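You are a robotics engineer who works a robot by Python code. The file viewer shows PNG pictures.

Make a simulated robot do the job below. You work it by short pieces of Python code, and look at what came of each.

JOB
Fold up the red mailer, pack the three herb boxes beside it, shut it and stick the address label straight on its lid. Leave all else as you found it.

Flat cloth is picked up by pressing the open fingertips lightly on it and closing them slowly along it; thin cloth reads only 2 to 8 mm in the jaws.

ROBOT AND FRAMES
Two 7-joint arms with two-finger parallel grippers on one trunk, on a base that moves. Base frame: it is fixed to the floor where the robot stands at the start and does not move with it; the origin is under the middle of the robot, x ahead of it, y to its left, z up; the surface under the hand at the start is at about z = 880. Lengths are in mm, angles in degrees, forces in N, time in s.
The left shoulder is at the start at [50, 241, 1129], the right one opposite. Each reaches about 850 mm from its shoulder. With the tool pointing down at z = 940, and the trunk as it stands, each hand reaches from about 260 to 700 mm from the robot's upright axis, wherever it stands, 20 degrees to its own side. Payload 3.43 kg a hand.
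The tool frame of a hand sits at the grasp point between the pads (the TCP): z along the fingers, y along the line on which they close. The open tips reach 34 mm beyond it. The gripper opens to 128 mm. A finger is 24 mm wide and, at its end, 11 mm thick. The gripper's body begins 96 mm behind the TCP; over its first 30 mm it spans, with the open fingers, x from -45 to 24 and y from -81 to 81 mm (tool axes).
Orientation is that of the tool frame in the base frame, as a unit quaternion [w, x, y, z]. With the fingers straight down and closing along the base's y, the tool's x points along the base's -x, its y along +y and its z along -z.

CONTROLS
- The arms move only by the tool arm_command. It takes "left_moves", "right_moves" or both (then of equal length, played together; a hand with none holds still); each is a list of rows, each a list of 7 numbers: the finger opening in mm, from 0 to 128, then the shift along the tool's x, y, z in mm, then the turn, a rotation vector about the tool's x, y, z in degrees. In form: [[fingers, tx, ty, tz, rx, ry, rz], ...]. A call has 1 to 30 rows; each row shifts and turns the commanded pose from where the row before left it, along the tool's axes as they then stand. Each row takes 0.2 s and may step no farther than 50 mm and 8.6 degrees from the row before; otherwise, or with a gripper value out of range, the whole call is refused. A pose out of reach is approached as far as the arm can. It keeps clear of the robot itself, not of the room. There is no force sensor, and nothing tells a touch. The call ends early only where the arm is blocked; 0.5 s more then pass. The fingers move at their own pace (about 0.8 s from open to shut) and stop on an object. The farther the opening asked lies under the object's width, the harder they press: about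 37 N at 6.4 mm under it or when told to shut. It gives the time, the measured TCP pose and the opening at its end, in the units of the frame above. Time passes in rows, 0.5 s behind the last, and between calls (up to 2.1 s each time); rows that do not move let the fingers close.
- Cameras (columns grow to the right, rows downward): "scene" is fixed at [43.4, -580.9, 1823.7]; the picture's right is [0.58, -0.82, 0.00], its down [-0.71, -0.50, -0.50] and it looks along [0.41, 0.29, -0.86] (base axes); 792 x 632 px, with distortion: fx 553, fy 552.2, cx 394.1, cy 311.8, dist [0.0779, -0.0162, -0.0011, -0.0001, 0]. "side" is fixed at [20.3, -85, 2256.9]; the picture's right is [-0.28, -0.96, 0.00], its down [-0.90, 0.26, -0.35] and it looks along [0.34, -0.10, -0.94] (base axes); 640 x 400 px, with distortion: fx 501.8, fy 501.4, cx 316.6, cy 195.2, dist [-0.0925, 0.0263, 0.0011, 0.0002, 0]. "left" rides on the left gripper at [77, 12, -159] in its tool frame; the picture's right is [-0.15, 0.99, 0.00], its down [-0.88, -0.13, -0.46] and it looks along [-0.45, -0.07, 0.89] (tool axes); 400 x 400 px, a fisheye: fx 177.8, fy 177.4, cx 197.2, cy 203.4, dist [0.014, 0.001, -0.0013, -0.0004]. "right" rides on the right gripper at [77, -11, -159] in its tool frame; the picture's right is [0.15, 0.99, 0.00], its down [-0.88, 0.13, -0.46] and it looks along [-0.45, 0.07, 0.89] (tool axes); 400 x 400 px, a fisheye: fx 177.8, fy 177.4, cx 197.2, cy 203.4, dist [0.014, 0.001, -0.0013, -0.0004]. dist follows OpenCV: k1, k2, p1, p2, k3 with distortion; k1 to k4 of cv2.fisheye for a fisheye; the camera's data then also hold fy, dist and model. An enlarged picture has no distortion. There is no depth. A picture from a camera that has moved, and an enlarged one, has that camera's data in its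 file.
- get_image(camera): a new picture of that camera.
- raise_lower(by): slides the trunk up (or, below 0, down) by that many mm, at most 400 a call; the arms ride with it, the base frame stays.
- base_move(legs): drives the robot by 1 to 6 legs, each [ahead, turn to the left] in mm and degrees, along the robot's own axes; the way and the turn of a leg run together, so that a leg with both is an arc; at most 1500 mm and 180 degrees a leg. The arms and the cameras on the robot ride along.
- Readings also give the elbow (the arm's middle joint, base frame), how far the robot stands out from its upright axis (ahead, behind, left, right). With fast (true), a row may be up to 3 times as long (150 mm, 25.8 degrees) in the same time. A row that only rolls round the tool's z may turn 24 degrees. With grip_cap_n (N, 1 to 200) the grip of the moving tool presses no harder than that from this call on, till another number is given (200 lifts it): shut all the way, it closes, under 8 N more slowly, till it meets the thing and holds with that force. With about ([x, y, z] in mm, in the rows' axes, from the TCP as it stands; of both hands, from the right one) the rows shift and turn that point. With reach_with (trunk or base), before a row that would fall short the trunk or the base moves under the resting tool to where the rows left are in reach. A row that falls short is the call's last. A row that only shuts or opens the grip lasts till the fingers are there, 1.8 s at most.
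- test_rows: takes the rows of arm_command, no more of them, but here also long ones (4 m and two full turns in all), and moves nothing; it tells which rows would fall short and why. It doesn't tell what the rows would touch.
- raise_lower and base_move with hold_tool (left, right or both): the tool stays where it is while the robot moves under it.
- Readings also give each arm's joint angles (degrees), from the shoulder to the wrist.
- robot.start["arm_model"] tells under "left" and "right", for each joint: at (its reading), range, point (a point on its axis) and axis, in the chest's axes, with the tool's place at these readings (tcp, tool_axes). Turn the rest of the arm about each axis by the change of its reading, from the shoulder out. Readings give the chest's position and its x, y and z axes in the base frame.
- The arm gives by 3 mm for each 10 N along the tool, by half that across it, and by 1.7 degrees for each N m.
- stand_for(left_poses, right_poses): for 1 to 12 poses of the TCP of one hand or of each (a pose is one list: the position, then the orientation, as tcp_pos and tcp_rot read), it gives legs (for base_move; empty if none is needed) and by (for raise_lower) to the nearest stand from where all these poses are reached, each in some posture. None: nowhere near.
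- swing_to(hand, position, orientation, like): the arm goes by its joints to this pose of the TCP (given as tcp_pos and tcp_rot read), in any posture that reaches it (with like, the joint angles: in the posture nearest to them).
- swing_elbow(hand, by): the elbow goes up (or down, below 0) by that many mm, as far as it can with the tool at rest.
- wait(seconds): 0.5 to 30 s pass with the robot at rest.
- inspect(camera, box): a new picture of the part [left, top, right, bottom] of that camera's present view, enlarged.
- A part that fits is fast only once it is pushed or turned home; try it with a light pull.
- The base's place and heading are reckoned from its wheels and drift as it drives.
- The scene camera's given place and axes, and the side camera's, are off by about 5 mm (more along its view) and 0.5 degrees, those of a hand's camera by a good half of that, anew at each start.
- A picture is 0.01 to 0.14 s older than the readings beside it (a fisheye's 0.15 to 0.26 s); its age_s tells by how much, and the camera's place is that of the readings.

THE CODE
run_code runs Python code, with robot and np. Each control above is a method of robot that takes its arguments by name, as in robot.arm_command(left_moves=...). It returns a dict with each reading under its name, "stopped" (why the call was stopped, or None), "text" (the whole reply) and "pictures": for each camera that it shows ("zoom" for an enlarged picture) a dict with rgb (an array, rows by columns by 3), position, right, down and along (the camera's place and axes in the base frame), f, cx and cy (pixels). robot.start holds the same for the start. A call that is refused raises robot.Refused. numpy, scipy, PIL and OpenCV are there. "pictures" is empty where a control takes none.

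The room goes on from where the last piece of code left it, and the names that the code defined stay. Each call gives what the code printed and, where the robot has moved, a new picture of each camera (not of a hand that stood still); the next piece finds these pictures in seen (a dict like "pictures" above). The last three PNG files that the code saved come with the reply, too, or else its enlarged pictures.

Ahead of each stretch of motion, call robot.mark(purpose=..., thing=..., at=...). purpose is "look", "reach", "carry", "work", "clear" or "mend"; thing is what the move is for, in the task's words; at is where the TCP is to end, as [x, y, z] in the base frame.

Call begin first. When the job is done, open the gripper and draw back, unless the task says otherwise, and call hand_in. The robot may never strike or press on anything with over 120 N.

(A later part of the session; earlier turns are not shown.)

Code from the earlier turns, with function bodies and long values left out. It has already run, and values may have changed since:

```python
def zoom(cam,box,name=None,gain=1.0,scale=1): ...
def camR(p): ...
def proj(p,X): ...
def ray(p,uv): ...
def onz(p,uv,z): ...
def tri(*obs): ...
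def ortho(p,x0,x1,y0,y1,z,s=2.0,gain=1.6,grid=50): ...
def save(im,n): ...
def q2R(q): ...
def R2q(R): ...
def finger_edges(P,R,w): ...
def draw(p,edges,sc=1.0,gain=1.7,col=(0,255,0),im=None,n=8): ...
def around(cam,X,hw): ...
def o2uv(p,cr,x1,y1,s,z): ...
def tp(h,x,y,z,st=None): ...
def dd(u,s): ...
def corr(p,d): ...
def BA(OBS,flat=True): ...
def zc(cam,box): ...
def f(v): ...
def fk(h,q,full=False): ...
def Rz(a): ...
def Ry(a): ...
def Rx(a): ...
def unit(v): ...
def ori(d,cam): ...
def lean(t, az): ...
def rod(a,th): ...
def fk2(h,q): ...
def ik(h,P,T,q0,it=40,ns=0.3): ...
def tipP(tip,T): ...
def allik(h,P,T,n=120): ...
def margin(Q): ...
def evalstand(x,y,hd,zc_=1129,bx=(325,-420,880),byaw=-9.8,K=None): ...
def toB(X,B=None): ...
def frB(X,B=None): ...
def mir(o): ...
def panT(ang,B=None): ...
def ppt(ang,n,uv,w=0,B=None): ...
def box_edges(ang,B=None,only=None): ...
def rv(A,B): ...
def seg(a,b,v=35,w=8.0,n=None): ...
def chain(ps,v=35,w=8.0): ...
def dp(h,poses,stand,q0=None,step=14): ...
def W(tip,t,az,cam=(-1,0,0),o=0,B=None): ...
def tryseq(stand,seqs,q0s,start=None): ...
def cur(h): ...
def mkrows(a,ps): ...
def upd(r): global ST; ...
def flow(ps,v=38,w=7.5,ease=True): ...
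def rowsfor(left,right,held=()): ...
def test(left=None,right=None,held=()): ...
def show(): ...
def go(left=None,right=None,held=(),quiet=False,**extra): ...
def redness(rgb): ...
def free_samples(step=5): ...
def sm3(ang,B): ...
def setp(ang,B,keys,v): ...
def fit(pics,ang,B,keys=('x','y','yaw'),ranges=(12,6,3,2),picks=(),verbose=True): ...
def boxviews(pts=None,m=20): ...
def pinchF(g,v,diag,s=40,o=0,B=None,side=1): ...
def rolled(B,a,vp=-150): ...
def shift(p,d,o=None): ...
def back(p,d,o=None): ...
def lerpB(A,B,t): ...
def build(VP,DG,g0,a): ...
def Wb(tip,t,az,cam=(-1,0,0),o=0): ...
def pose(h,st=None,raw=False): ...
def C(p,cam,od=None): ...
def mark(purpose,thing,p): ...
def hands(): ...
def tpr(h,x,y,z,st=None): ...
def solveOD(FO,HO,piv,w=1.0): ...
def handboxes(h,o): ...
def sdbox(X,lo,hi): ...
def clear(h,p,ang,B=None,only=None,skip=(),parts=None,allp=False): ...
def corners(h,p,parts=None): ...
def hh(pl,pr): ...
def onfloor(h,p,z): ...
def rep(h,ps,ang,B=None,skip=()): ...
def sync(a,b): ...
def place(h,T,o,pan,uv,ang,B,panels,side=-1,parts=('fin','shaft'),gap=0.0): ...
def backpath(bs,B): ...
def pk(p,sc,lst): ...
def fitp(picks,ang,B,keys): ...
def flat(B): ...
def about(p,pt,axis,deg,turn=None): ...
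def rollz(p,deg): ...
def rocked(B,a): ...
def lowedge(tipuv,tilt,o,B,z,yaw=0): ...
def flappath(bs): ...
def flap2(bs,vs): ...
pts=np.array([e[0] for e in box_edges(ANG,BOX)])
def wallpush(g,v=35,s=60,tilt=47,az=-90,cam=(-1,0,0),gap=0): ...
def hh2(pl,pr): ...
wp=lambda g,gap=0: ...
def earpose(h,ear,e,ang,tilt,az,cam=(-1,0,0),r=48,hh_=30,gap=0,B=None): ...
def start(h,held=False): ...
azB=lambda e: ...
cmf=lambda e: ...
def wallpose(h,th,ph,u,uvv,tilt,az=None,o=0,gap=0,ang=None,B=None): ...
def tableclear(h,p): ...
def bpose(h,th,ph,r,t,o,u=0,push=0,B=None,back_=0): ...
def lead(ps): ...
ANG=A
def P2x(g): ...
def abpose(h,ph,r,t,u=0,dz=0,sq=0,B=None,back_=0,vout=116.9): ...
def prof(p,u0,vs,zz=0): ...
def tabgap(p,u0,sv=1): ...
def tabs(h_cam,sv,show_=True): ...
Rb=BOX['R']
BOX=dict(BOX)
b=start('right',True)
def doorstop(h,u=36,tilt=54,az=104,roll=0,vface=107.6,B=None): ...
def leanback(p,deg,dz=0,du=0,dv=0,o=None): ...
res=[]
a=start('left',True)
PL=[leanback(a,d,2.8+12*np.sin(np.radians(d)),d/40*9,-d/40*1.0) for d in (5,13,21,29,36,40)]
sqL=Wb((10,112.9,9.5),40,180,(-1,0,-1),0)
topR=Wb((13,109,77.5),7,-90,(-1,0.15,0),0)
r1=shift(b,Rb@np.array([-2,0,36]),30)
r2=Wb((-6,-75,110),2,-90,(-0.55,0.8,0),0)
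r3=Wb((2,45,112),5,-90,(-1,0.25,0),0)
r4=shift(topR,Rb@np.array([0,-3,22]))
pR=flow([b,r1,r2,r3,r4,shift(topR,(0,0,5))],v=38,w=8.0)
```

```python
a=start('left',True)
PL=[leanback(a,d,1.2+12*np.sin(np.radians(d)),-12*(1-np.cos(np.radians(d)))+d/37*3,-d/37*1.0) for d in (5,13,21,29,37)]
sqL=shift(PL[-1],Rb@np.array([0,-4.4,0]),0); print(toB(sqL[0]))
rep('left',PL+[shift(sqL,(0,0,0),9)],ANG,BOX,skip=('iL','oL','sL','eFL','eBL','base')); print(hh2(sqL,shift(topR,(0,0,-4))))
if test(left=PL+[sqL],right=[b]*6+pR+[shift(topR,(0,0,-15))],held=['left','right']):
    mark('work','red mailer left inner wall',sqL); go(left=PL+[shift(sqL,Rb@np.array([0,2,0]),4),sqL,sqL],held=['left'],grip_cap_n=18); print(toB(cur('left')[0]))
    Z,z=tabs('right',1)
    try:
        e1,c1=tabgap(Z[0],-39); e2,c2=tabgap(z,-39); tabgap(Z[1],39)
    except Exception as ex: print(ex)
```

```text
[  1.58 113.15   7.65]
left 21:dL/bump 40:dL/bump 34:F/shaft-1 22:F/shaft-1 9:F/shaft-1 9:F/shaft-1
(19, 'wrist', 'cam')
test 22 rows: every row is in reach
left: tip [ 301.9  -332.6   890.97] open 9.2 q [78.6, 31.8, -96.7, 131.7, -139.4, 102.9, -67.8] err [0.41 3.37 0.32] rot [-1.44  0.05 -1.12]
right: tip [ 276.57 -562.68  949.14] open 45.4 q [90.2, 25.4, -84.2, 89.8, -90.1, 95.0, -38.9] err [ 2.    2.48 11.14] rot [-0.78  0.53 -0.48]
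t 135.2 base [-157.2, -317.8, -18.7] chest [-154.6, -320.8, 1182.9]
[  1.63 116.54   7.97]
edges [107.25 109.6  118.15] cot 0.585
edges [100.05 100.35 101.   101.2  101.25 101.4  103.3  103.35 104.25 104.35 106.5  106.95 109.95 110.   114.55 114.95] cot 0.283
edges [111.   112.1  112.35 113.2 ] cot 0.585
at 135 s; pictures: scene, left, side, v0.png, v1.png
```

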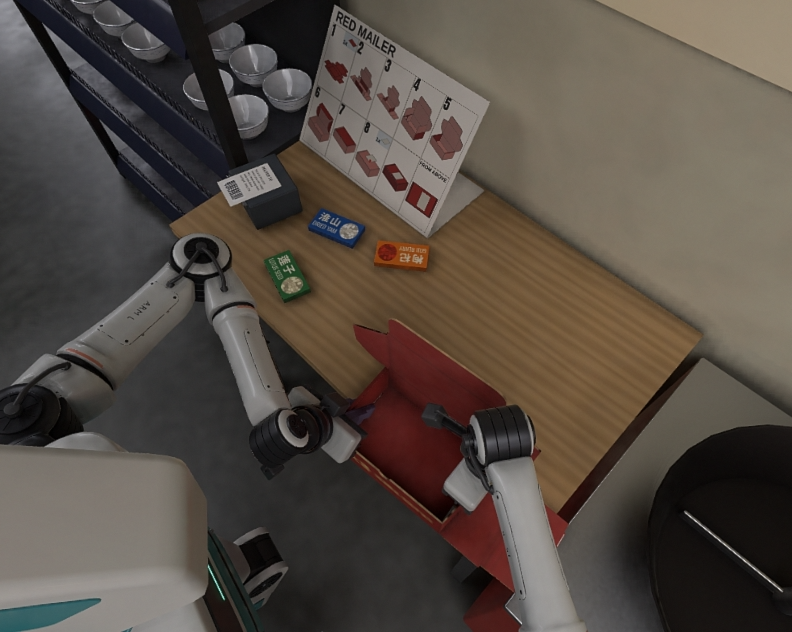

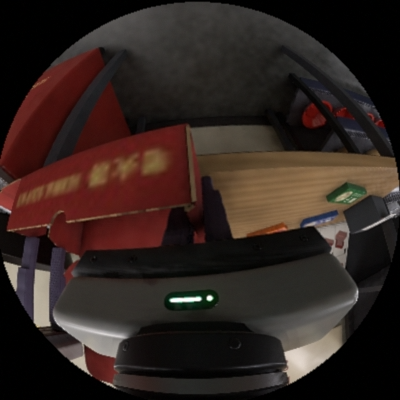

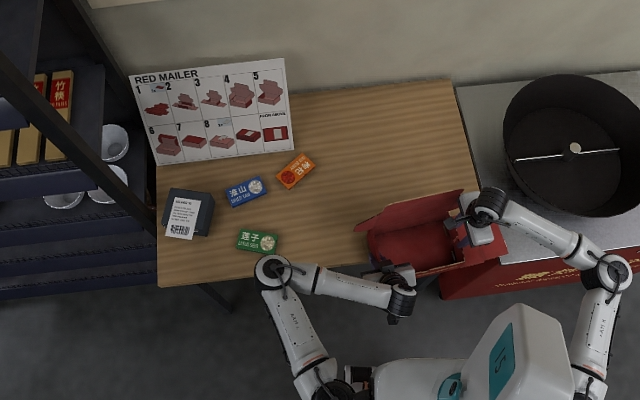

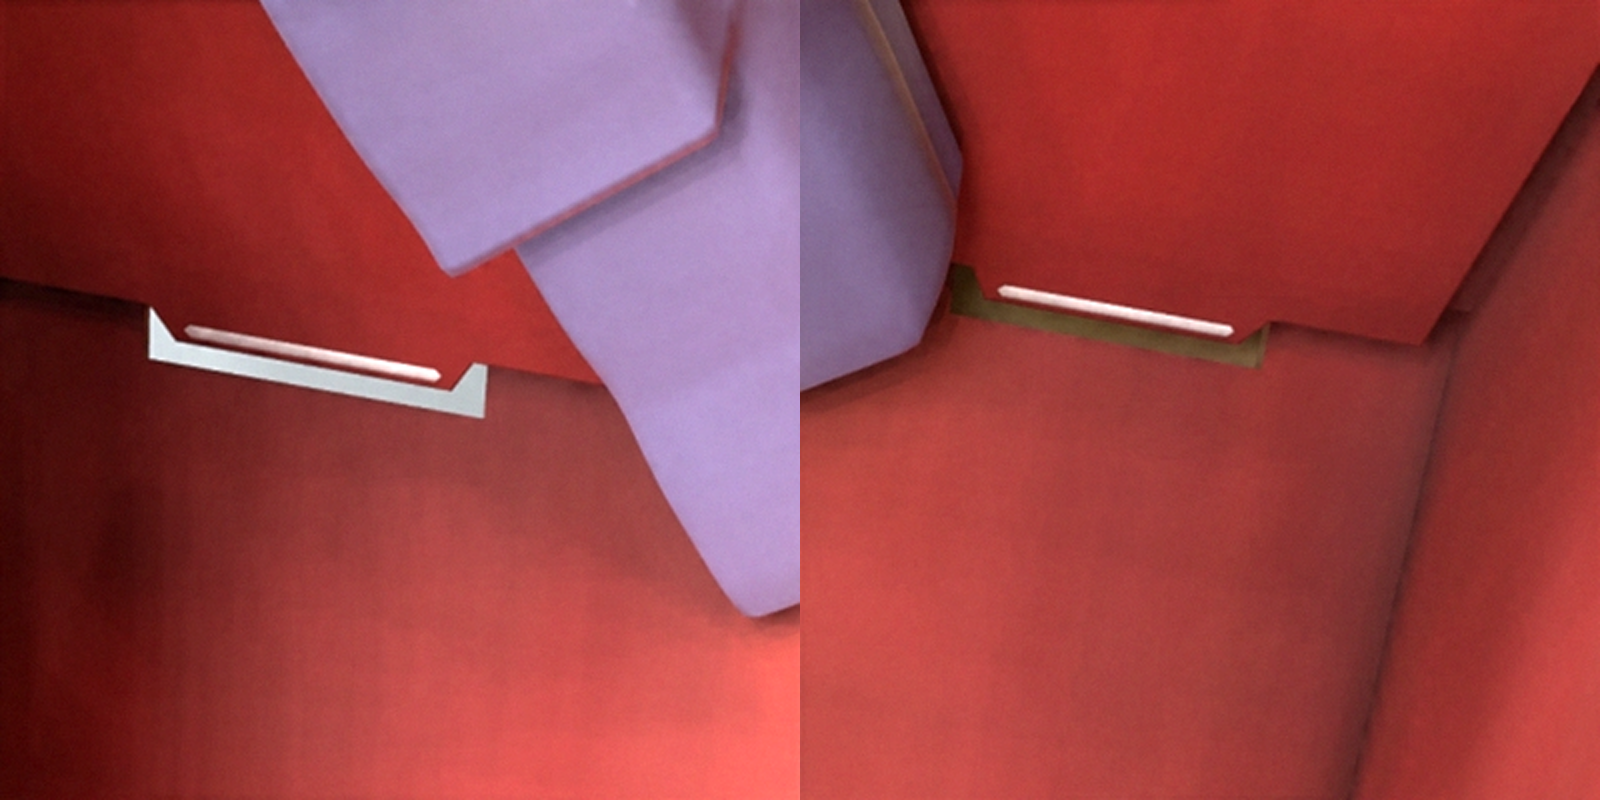

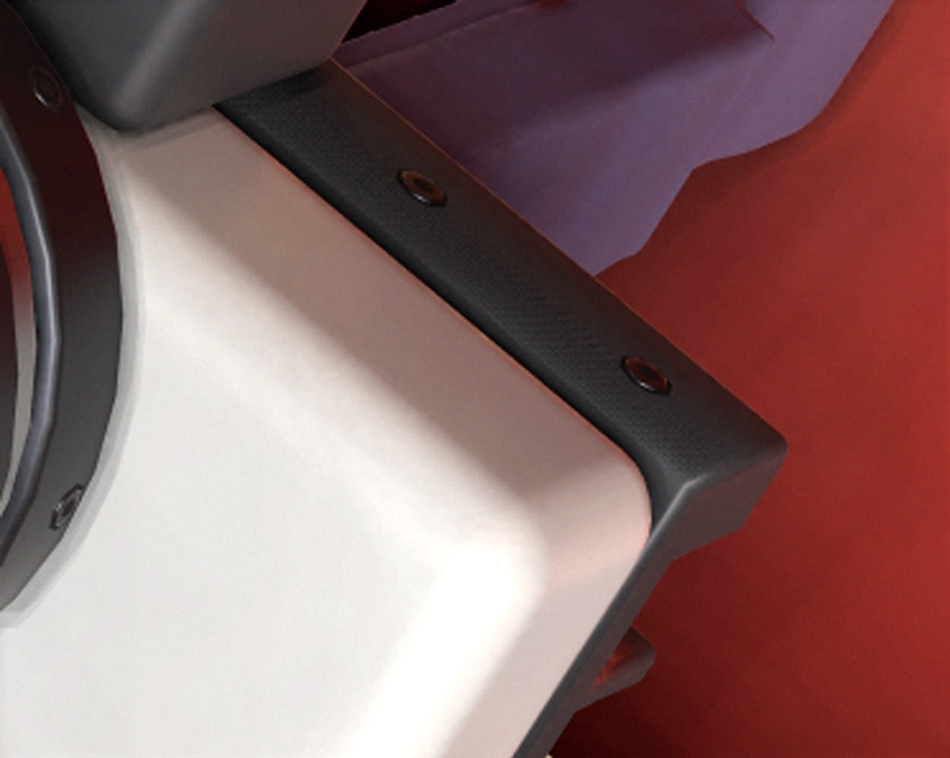

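```python
b=start('right',True)
pR=flow([b,r1,r2,r3,shift(topR,Rb@np.array([0,-1,24])),shift(topR,(0,0,10))],v=38,w=8.0)
if test(right=pR+[shift(topR,(0,0,-15))],held=['right']):
    mark('reach','red mailer left inner wall top',pR[-1]); go(right=pR,held=['right'])
    ANG.update(F=88,B=88,lid=4)
    V=boxviews(pts,30); A,Bq=fit(V,ANG,BOX,keys=('x','y','yaw'))
    print(toB(cur('left')[0],Bq),toB(cur('right')[0],Bq))
    Z=[V[1],zc('right',[120,110,280,270]),zc('left',[130,100,290,260])]
    for i,p in enumerate(Z): save(draw(p,box_edges(A,Bq,only=['base','F','B','oL','sL','iL','oR','iR'])+hands(),(1.5,2.3,2.3)[i],2.0),f'v{i}.png')
```

```text
test 16 rows: every row is in reach
left: tip [ 301.71 -333.63  891.53] open 8.7 q [78.7, 32.6, -97.0, 132.5, -140.0, 101.7, -68.9] err [0.22 2.34 0.87] rot [-0.21 -0.11  0.04]
right: tip [ 311.97 -343.18  970.19] open 0.0 q [91.4, -6.8, -81.2, 67.0, -88.6, 92.4, -110.1] err [-0.42 -1.86 -0.31] rot [0.01 0.08 0.08]
t 139.3 base [-157.2, -317.9, -18.7] chest [-153.7, -322.0, 1183.4]
fit n 458 med 1.12 c [ 278.13 -444.01  883.  ] ypr [-5.84  0.    0.  ] {'F': 88.0, 'B': 88.0, 'lid': 4.0, 'dL': 10.7, 'eFL': 90.0, 'eFR': 82.0, 'eBR': 83.0, 'eBL': 90.0, 'oL': 90.0, 'sL': 60.0, 'iL': 120.0}
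[ 12.23 112.21   8.53] [ 23.41 103.75  87.19]
at 139 s; pictures: scene, right, side, v0.png, v1.png, v2.png
```

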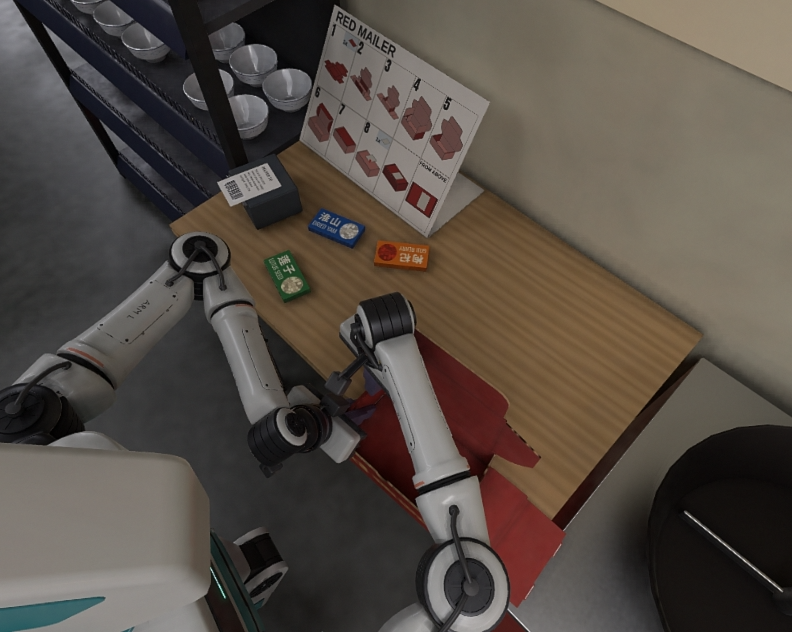

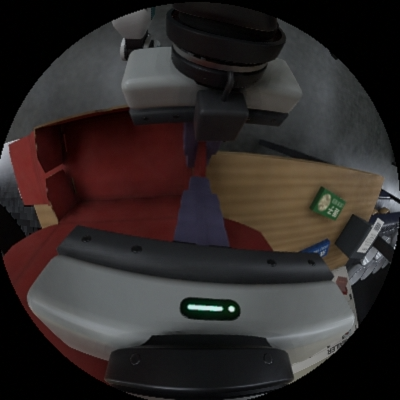

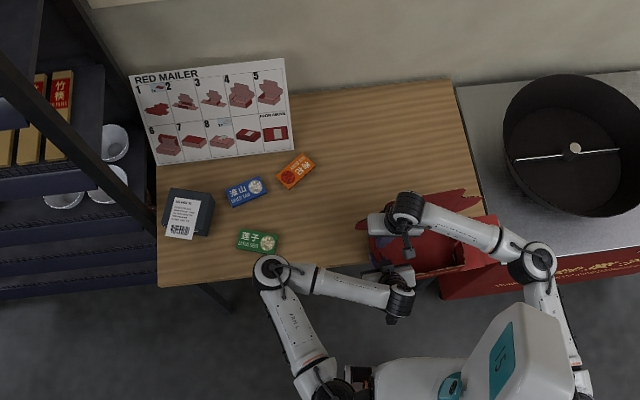

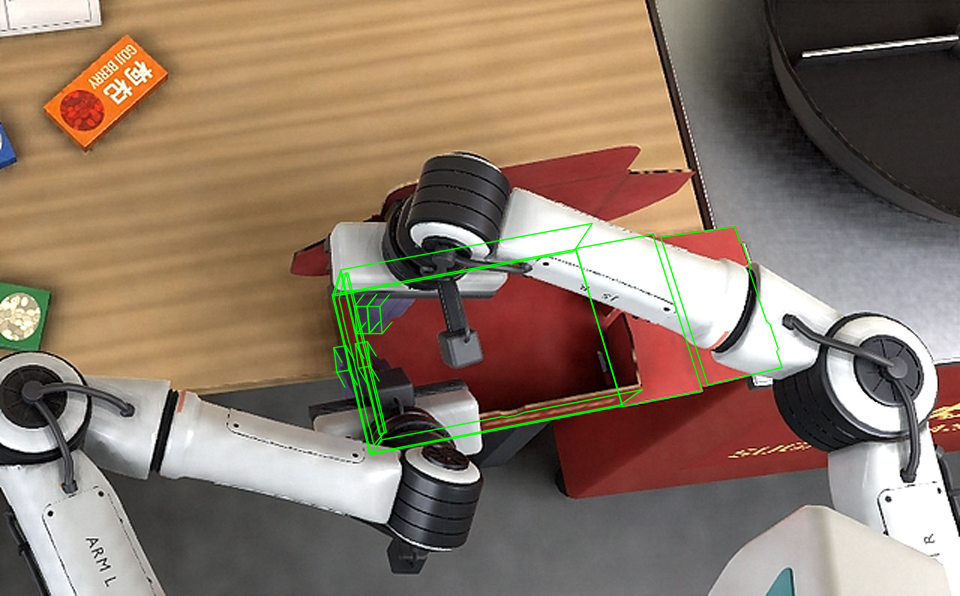

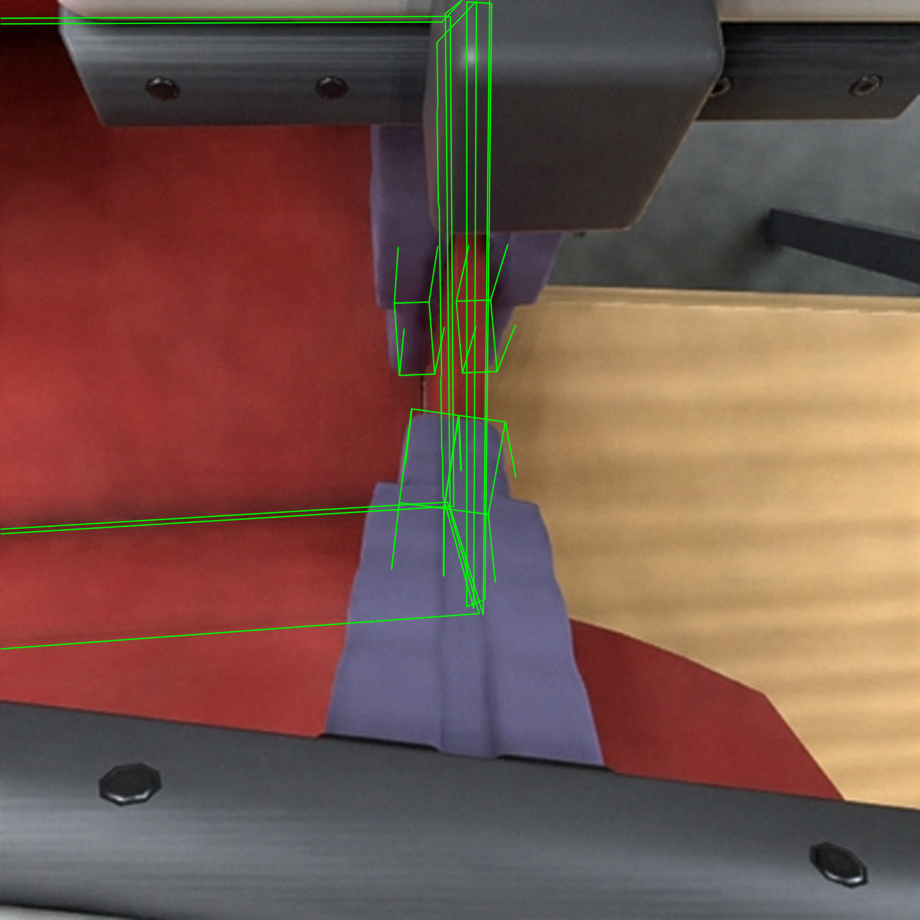

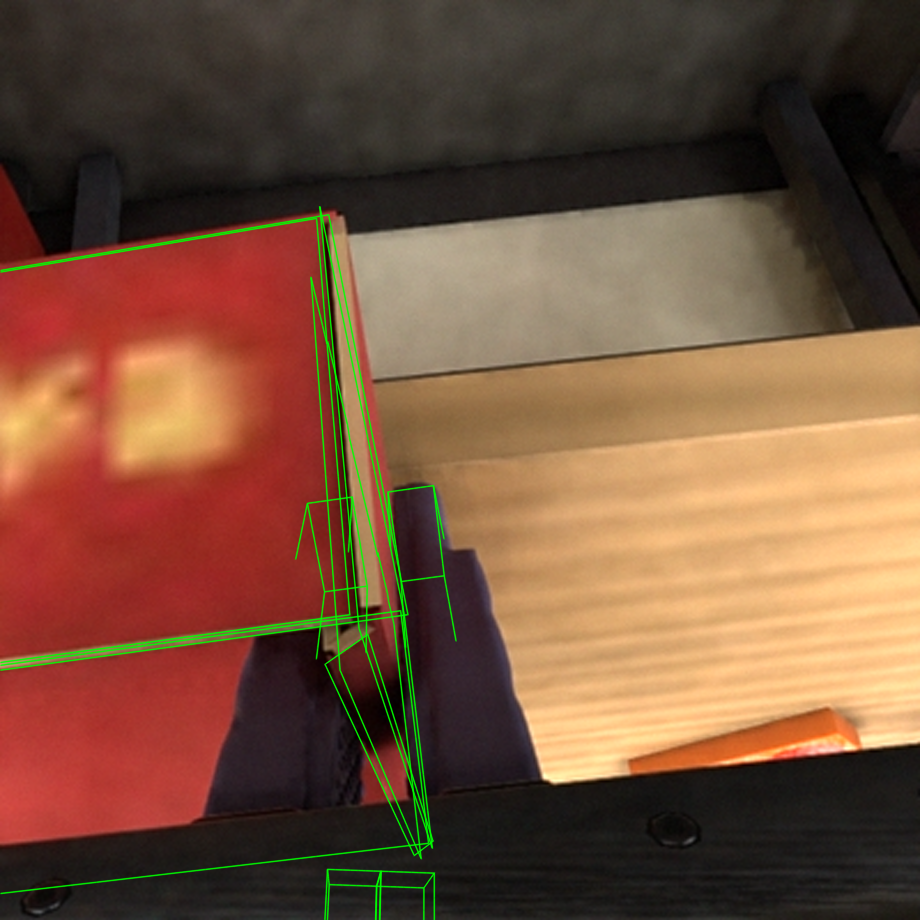

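```python
Lw=C(robot.get_image(camera='left')['pictures']['left'],'left'); Rw=C(robot.get_image(camera='right')['pictures']['right'],'right')
A,Bq=fit(V+[Lw,Rw],dict(ANG,lid=-3),Bq,keys=('x','y','z','yaw','pitch','roll','F','B','lid'),ranges=(8,5,3,2))
print(toB(cur('left')[0],Bq),toB(cur('right')[0],Bq))
for i,p in enumerate([V[0],V[1],Rw]): save(draw(p,box_edges(A,Bq)+hands(),(1.3,1.5,2.4)[i],2.0),f'v{i}.png')
```

```text
fit n 697 med 0.69 c [ 277.73 -444.03  882.48] ypr [-5.98 -2.15 -0.62] {'F': 93.0, 'B': 90.7, 'lid': -12.0, 'dL': 10.7, 'eFL': 90.0, 'eFR': 82.0, 'eBR': 83.0, 'eBL': 90.0, 'oL': 90.0, 'sL': 60.0, 'iL': 120.0}
[ 12.69 112.19   9.79] [ 26.83 102.93  87.88]
at 139 s; pictures: v0.png, v1.png, v2.png
```

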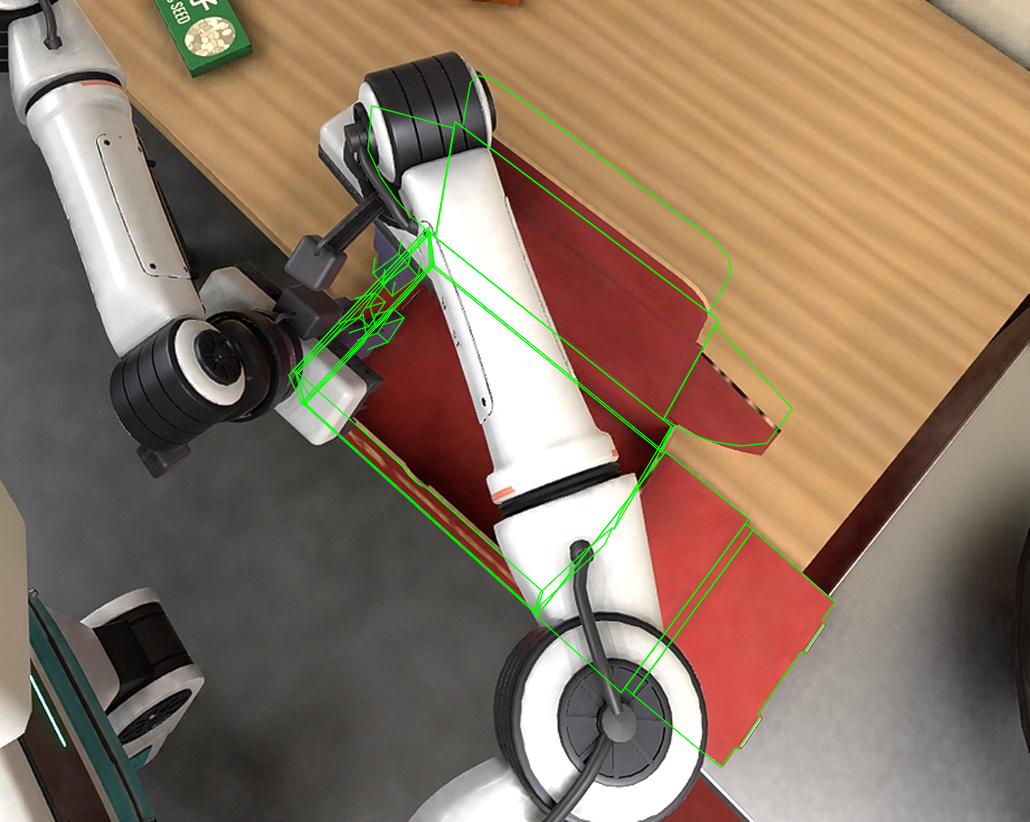

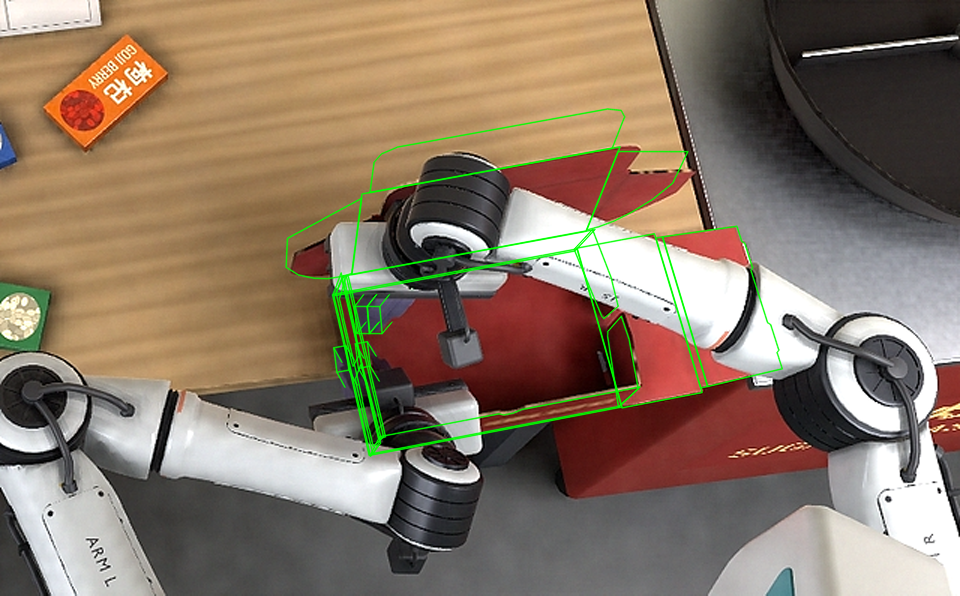

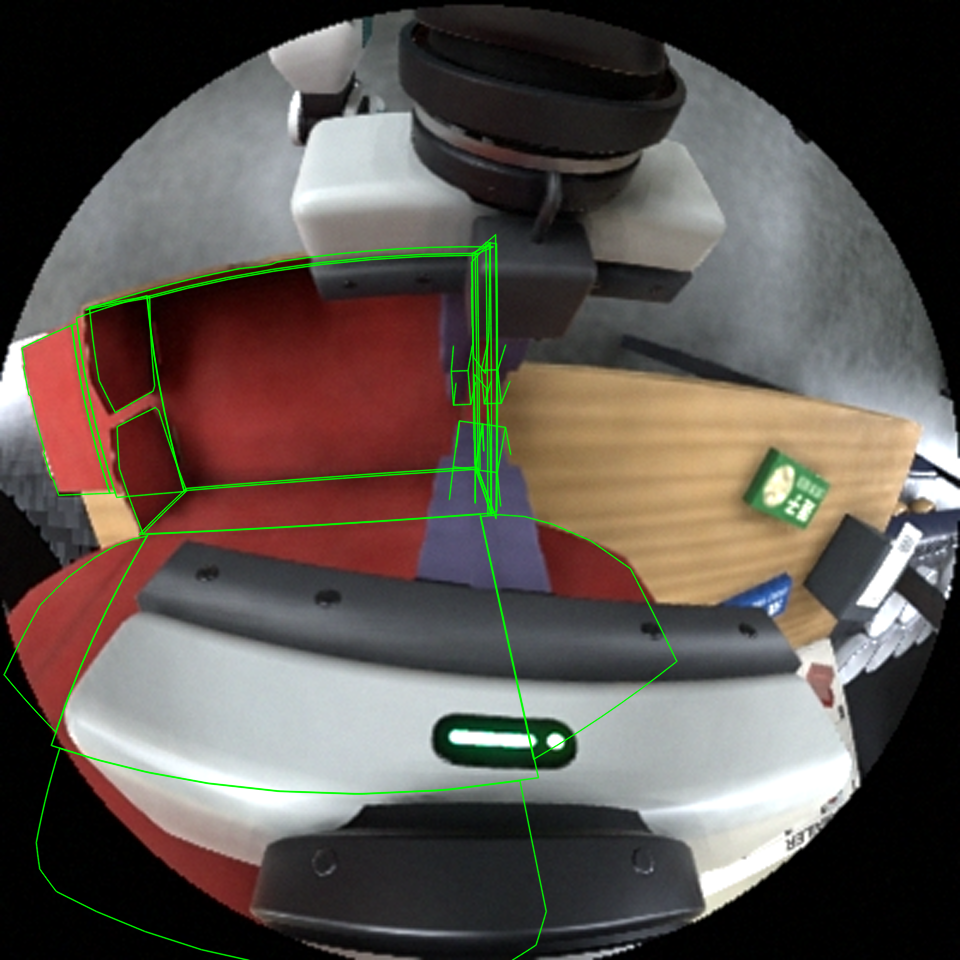

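```python
b=start('right',True)
P=[shift(b,Rb@np.array([-1.5,4.5,-7])),shift(b,Rb@np.array([-1.5,5,-14])),shift(b,Rb@np.array([-1.5,5,-21])),shift(b,Rb@np.array([-1.5,5,-27]))]
mark('work','red mailer left inner wall top',P[-1]); go(right=P,held=['right'],grip_cap_n=200)
print(toB(cur('left')[0],Bq),toB(cur('right')[0],Bq))
Z=[zc('left',[175,195,215,235]),zc('right',[170,160,220,210])]
for i,p in enumerate(Z): save(draw(p,[],2.2,2.4),f'v{i}.png')
```

```text
left: tip [ 301.71 -333.53  891.43] open 8.7 q [78.6, 32.9, -97.1, 132.3, -140.2, 101.3, -69.0] err [0.22 2.44 0.77] rot [-0.21 -0.11  0.04]
right: tip [ 312.38 -335.79  959.11] open 0.0 q [90.3, -7.7, -82.1, 66.6, -89.6, 90.9, -109.8] err [ 0.94  0.41 15.61] rot [-0.27 -0.36  0.28]
t 140.3 base [-157.2, -317.9, -18.7] chest [-156.7, -321.9, 1183.3]
[ 12.67 112.3    9.69] [ 26.05 110.44  76.9 ]
at 140 s; pictures: scene, right, side, v0.png, v1.png
```

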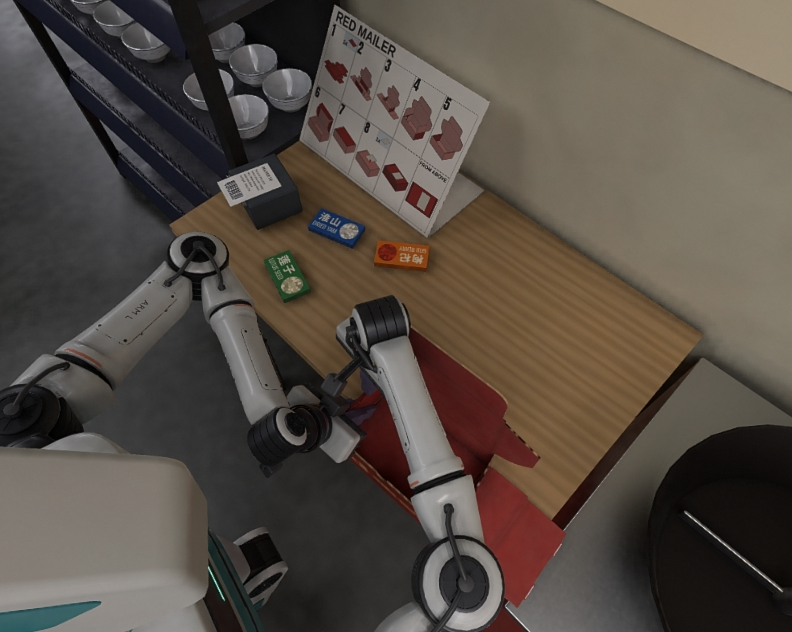

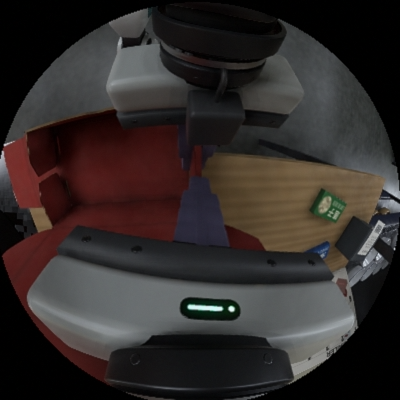

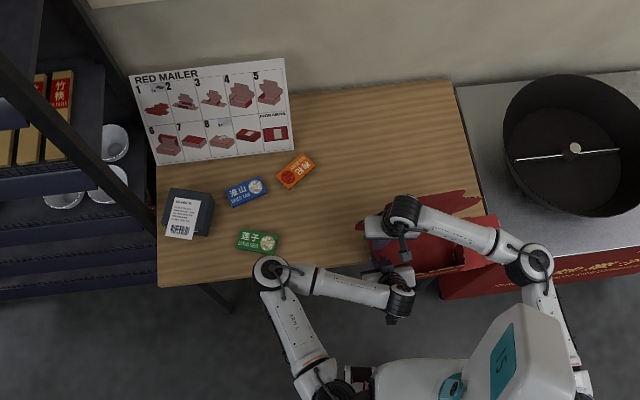

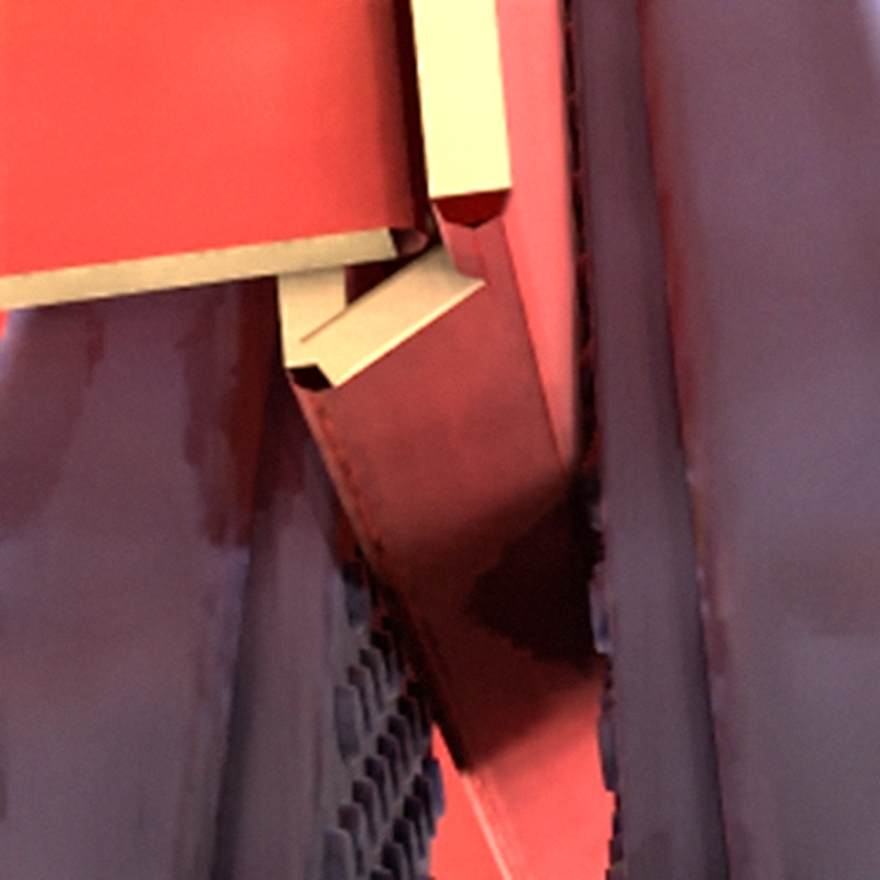

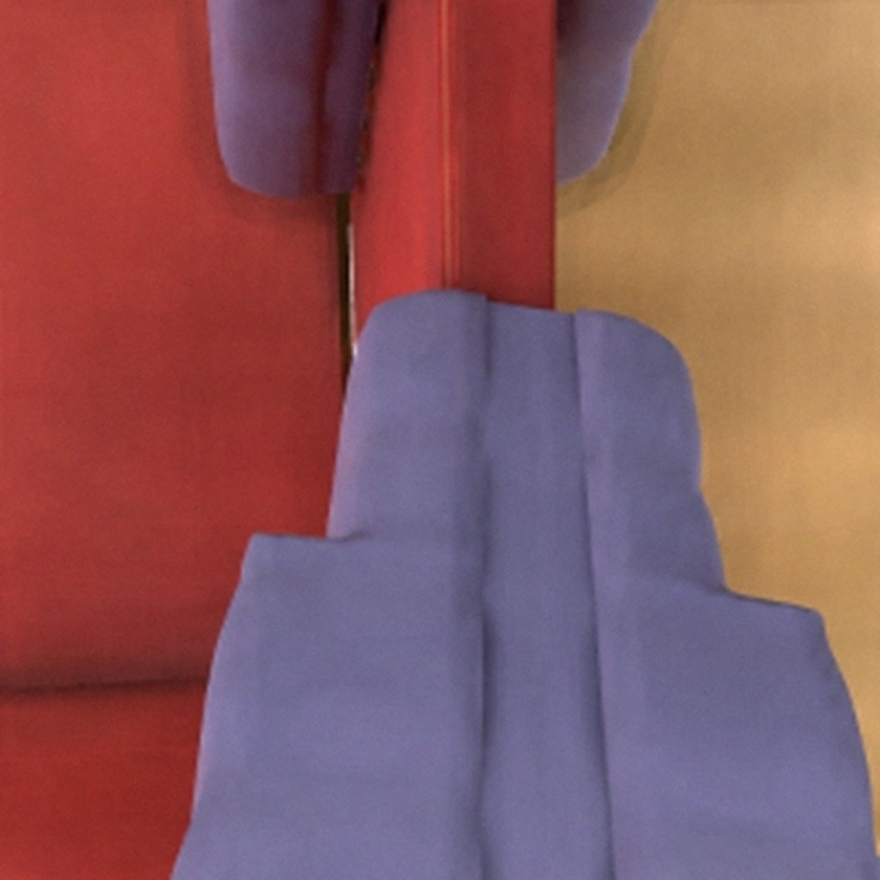

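```python
def onplane(p,px,u0,B):
    o,d=ray(p,px); o=toB(o,B); d=d@B['R']; return o+d*(u0-o[0])/d[0]
z_=Z[0]
for nm,px,u0 in [('sp top out',(484,283),-71),('sp top in',(337,385),-71),('sp und out',(445,248),-71),('sp und in',(303,340),-71),('inner top L',(287,367),-71),('inner L',(278,277),-71),('inner R',(346,268),-71),('outer top in',(432,198),-75.3),('outer top out',(511,188),-75.3),('outer in',(412,0),-75.3),('F top a',(392,229),-76),('F top b',(0,275),-76)]:
    print(nm,onplane(z_,dd(px,2.2),u0,Bq).round(2))
```

```text
sp top out [-71.   115.43  76.93]
sp top in [-71.   110.63  79.67]
sp und out [-71.   114.34  75.53]
sp und in [-71.   109.7   77.99]
inner top L [-71.   109.14  78.83]
inner L [-71.   109.08  75.71]
inner R [-71.   111.22  75.74]
outer top in [-75.3  114.47  76.08]
outer top out [-75.3  116.84  76.12]
outer in [-75.3  114.48  69.12]
F top a [-76.   113.26  77.3 ]
F top b [-76.   101.51  76.95]
at 140 s; pictures: none, as the robot has not moved
```

```python
def spinetilt(show_=True):
    z_=zc('left',[175,195,215,235]); save(draw(z_,[],2.2,2.4),'v0.png'); return z_
a=start('left',True)
mark('work','red mailer left inner wall top',a); go(left=[a,a],held=['left'],grip_cap_n=8)
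print(toB(cur('left')[0],Bq),toB(cur('right')[0],Bq))
z_=spinetilt(); save(draw(zc('right',[170,160,220,210]),[],2.2,2.4),'v1.png')
```

```text
left: tip [ 300.36 -333.93  890.69] open 9.2 q [78.5, 32.9, -97.0, 132.4, -140.2, 101.2, -68.9] err [-1.13  2.05  0.04] rot [-0.21 -0.02 -0.32]
right: tip [ 312.41 -335.58  958.11] open 0.0 q [90.2, -7.7, -82.1, 66.6, -89.6, 90.8, -109.9] err [ 0.97  0.61 14.61] rot [-0.26 -0.25  0.29]
t 141.2 base [-157.2, -317.9, -18.7] chest [-156.4, -321.8, 1184.0]
[ 11.35 111.77   9.  ] [ 26.03 110.67  75.9 ]
at 142 s; pictures: scene, side, v0.png, v1.png
```

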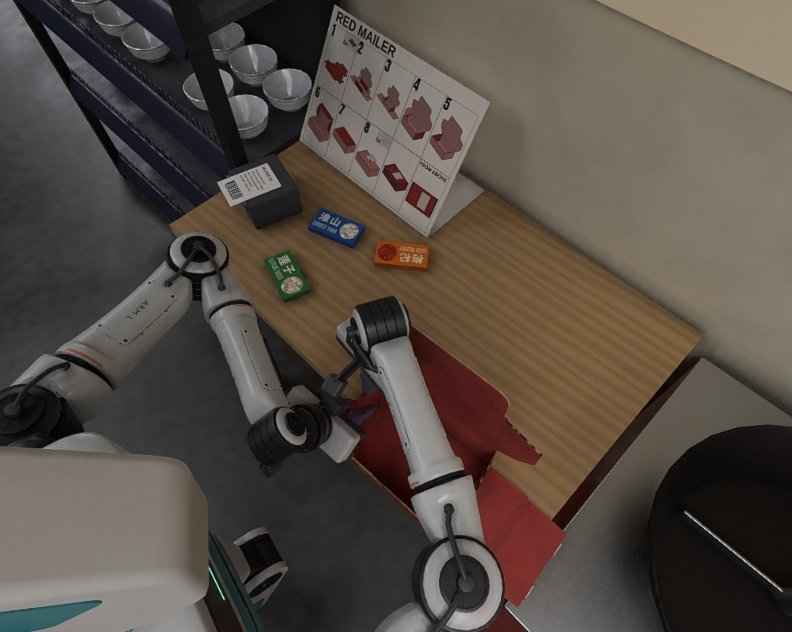

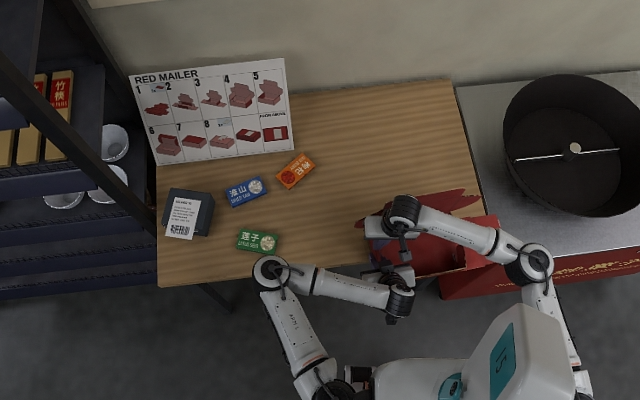

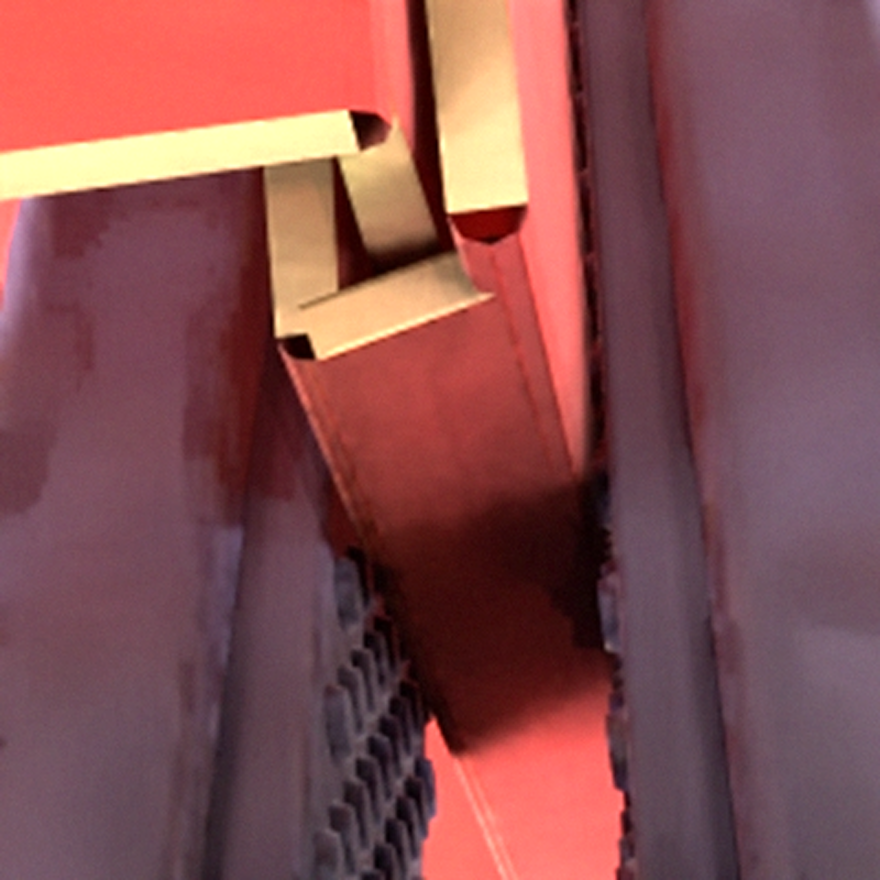

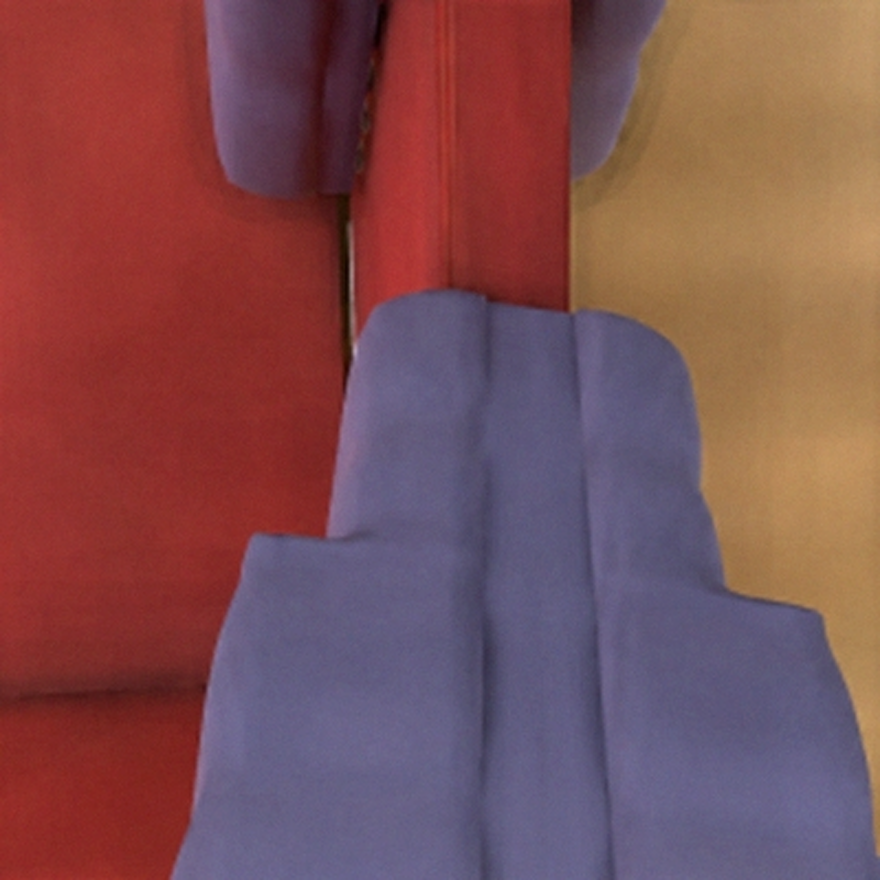

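```python
def tilt_from(z_,pk_):
    X=[onplane(z_,dd(px,2.2),-71,Bq) for px in pk_]; d=X[1]-X[0]; return round(float(np.degrees(np.arctan2(d[2],abs(d[1])))),1)
print(tilt_from(z_,[(492,296),(320,359)]),tilt_from(z_,[(458,252),(300,307)]))
a=start('left',True); b=start('right',True)
go(left=[shift(a,Rb@np.array([0,1,2]),20)]*3,right=[b,shift(b,(0,0,-3)),shift(b,(0,0,-5))],held=['left','right'],grip_cap_n=200)
print(toB(cur('left')[0],Bq),toB(cur('right')[0],Bq))
z_=spinetilt(); save(draw(zc('right',[170,160,220,210]),[],2.2,2.4),'v1.png')
```

```text
13.7 12.7
left: tip [ 299.11 -334.97  892.93] open 20.5 q [79.9, 32.5, -98.6, 132.6, -139.7, 100.7, -67.5] err [-2.49  0.01  0.28] rot [-0.14 -0.12 -0.1 ]
right: tip [ 313.37 -335.79  956.44] open 0.0 q [89.8, -7.4, -82.4, 67.0, -90.0, 90.2, -109.7] err [ 1.94  0.4  17.94] rot [-0.63 -0.43  0.29]
t 142.3 base [-157.2, -317.9, -18.7] chest [-155.4, -322.2, 1186.3]
[ 10.29 110.58  11.26] [ 26.94 110.57  74.19]
at 143 s; pictures: scene, left, side, v0.png, v1.png
```

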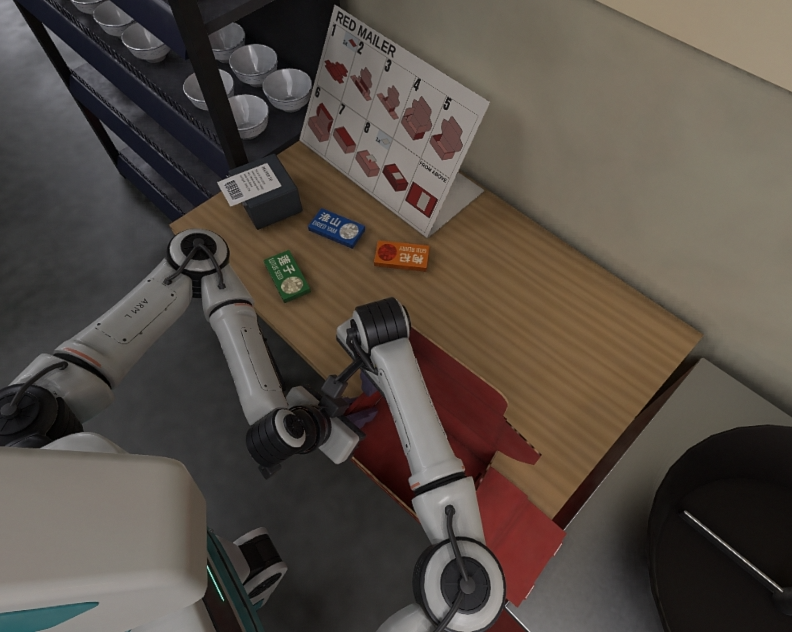

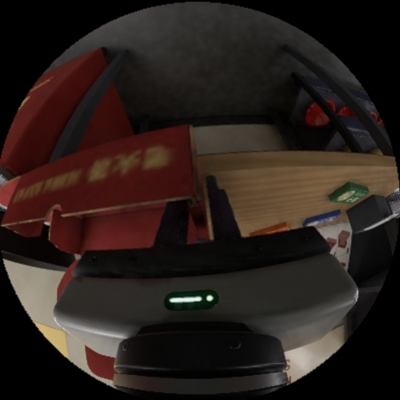

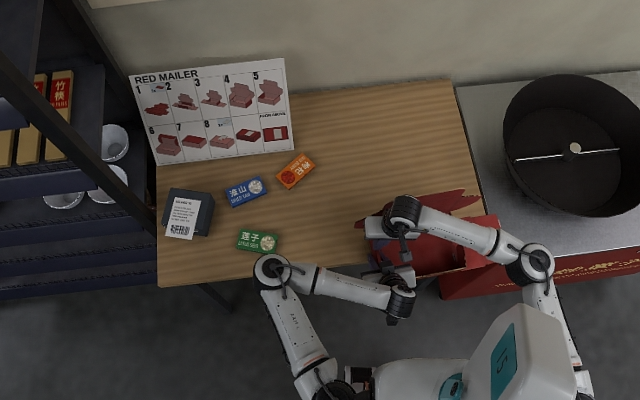

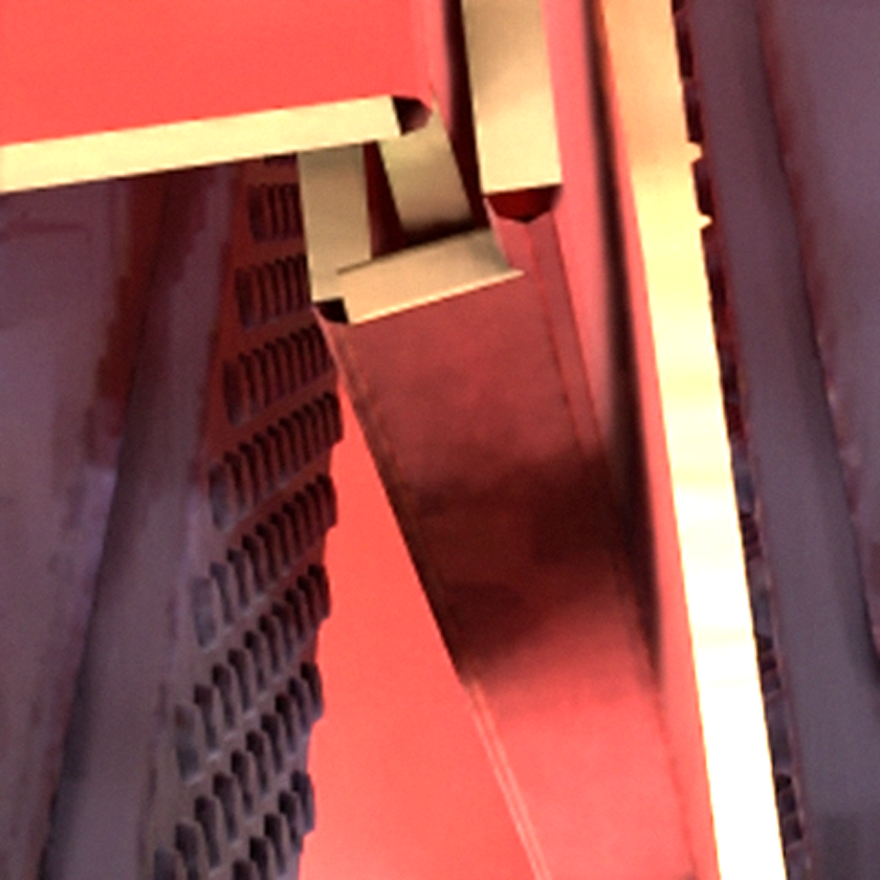

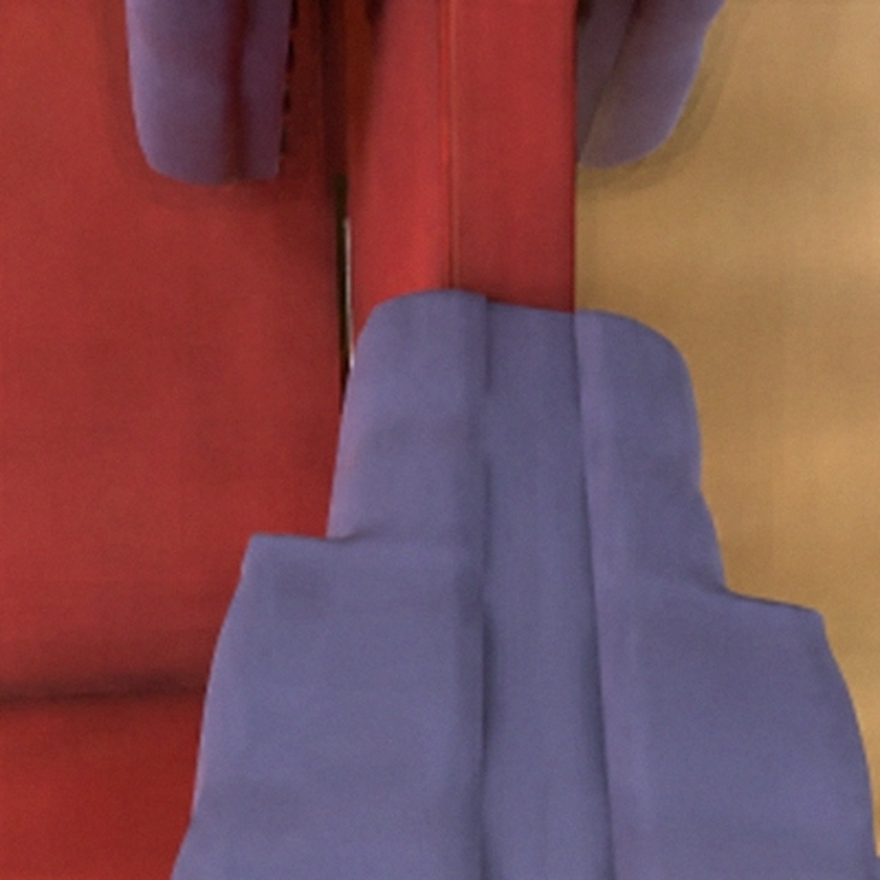

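```python
print(tilt_from(z_,[(521,272),(350,322)]))
b=start('right',True); P=[shift(b,(0,0,12)),shift(b,Rb@np.array([-3,-8,32])),shift(b,Rb@np.array([-8,-30,48]))]
mark('clear','red mailer left inner wall',P[-1]); go(right=P,held=['right'])
z_=spinetilt(); 
Rw=C(robot.get_image(camera='right')['pictures']['right'],'right'); c=proj(Rw,frB([[39,107,0]],Bq))[0]
save(draw(zc('right',[float(c[0]-20),float(c[1]-25),float(c[0]+20),float(c[1]+15)]),[],2.2,2.4),'v1.png')
```

```text
9.4
left: tip [ 301.46 -334.02  892.79] open 20.5 q [80.0, 32.5, -98.5, 132.6, -139.5, 100.8, -67.5] err [-0.14  0.96  0.14] rot [-0.06 -0.02 -0.25]
right: tip [ 300.97 -364.04  987.71] open 0.0 q [92.5, -1.9, -80.0, 73.3, -87.2, 93.7, -108.9] err [0.72 1.11 1.21] rot [-0.24 -0.1  -0.27]
t 143.8 base [-157.2, -317.9, -18.7] chest [-152.7, -322.0, 1186.0]
at 144 s; pictures: scene, right, side, v0.png, v1.png
```

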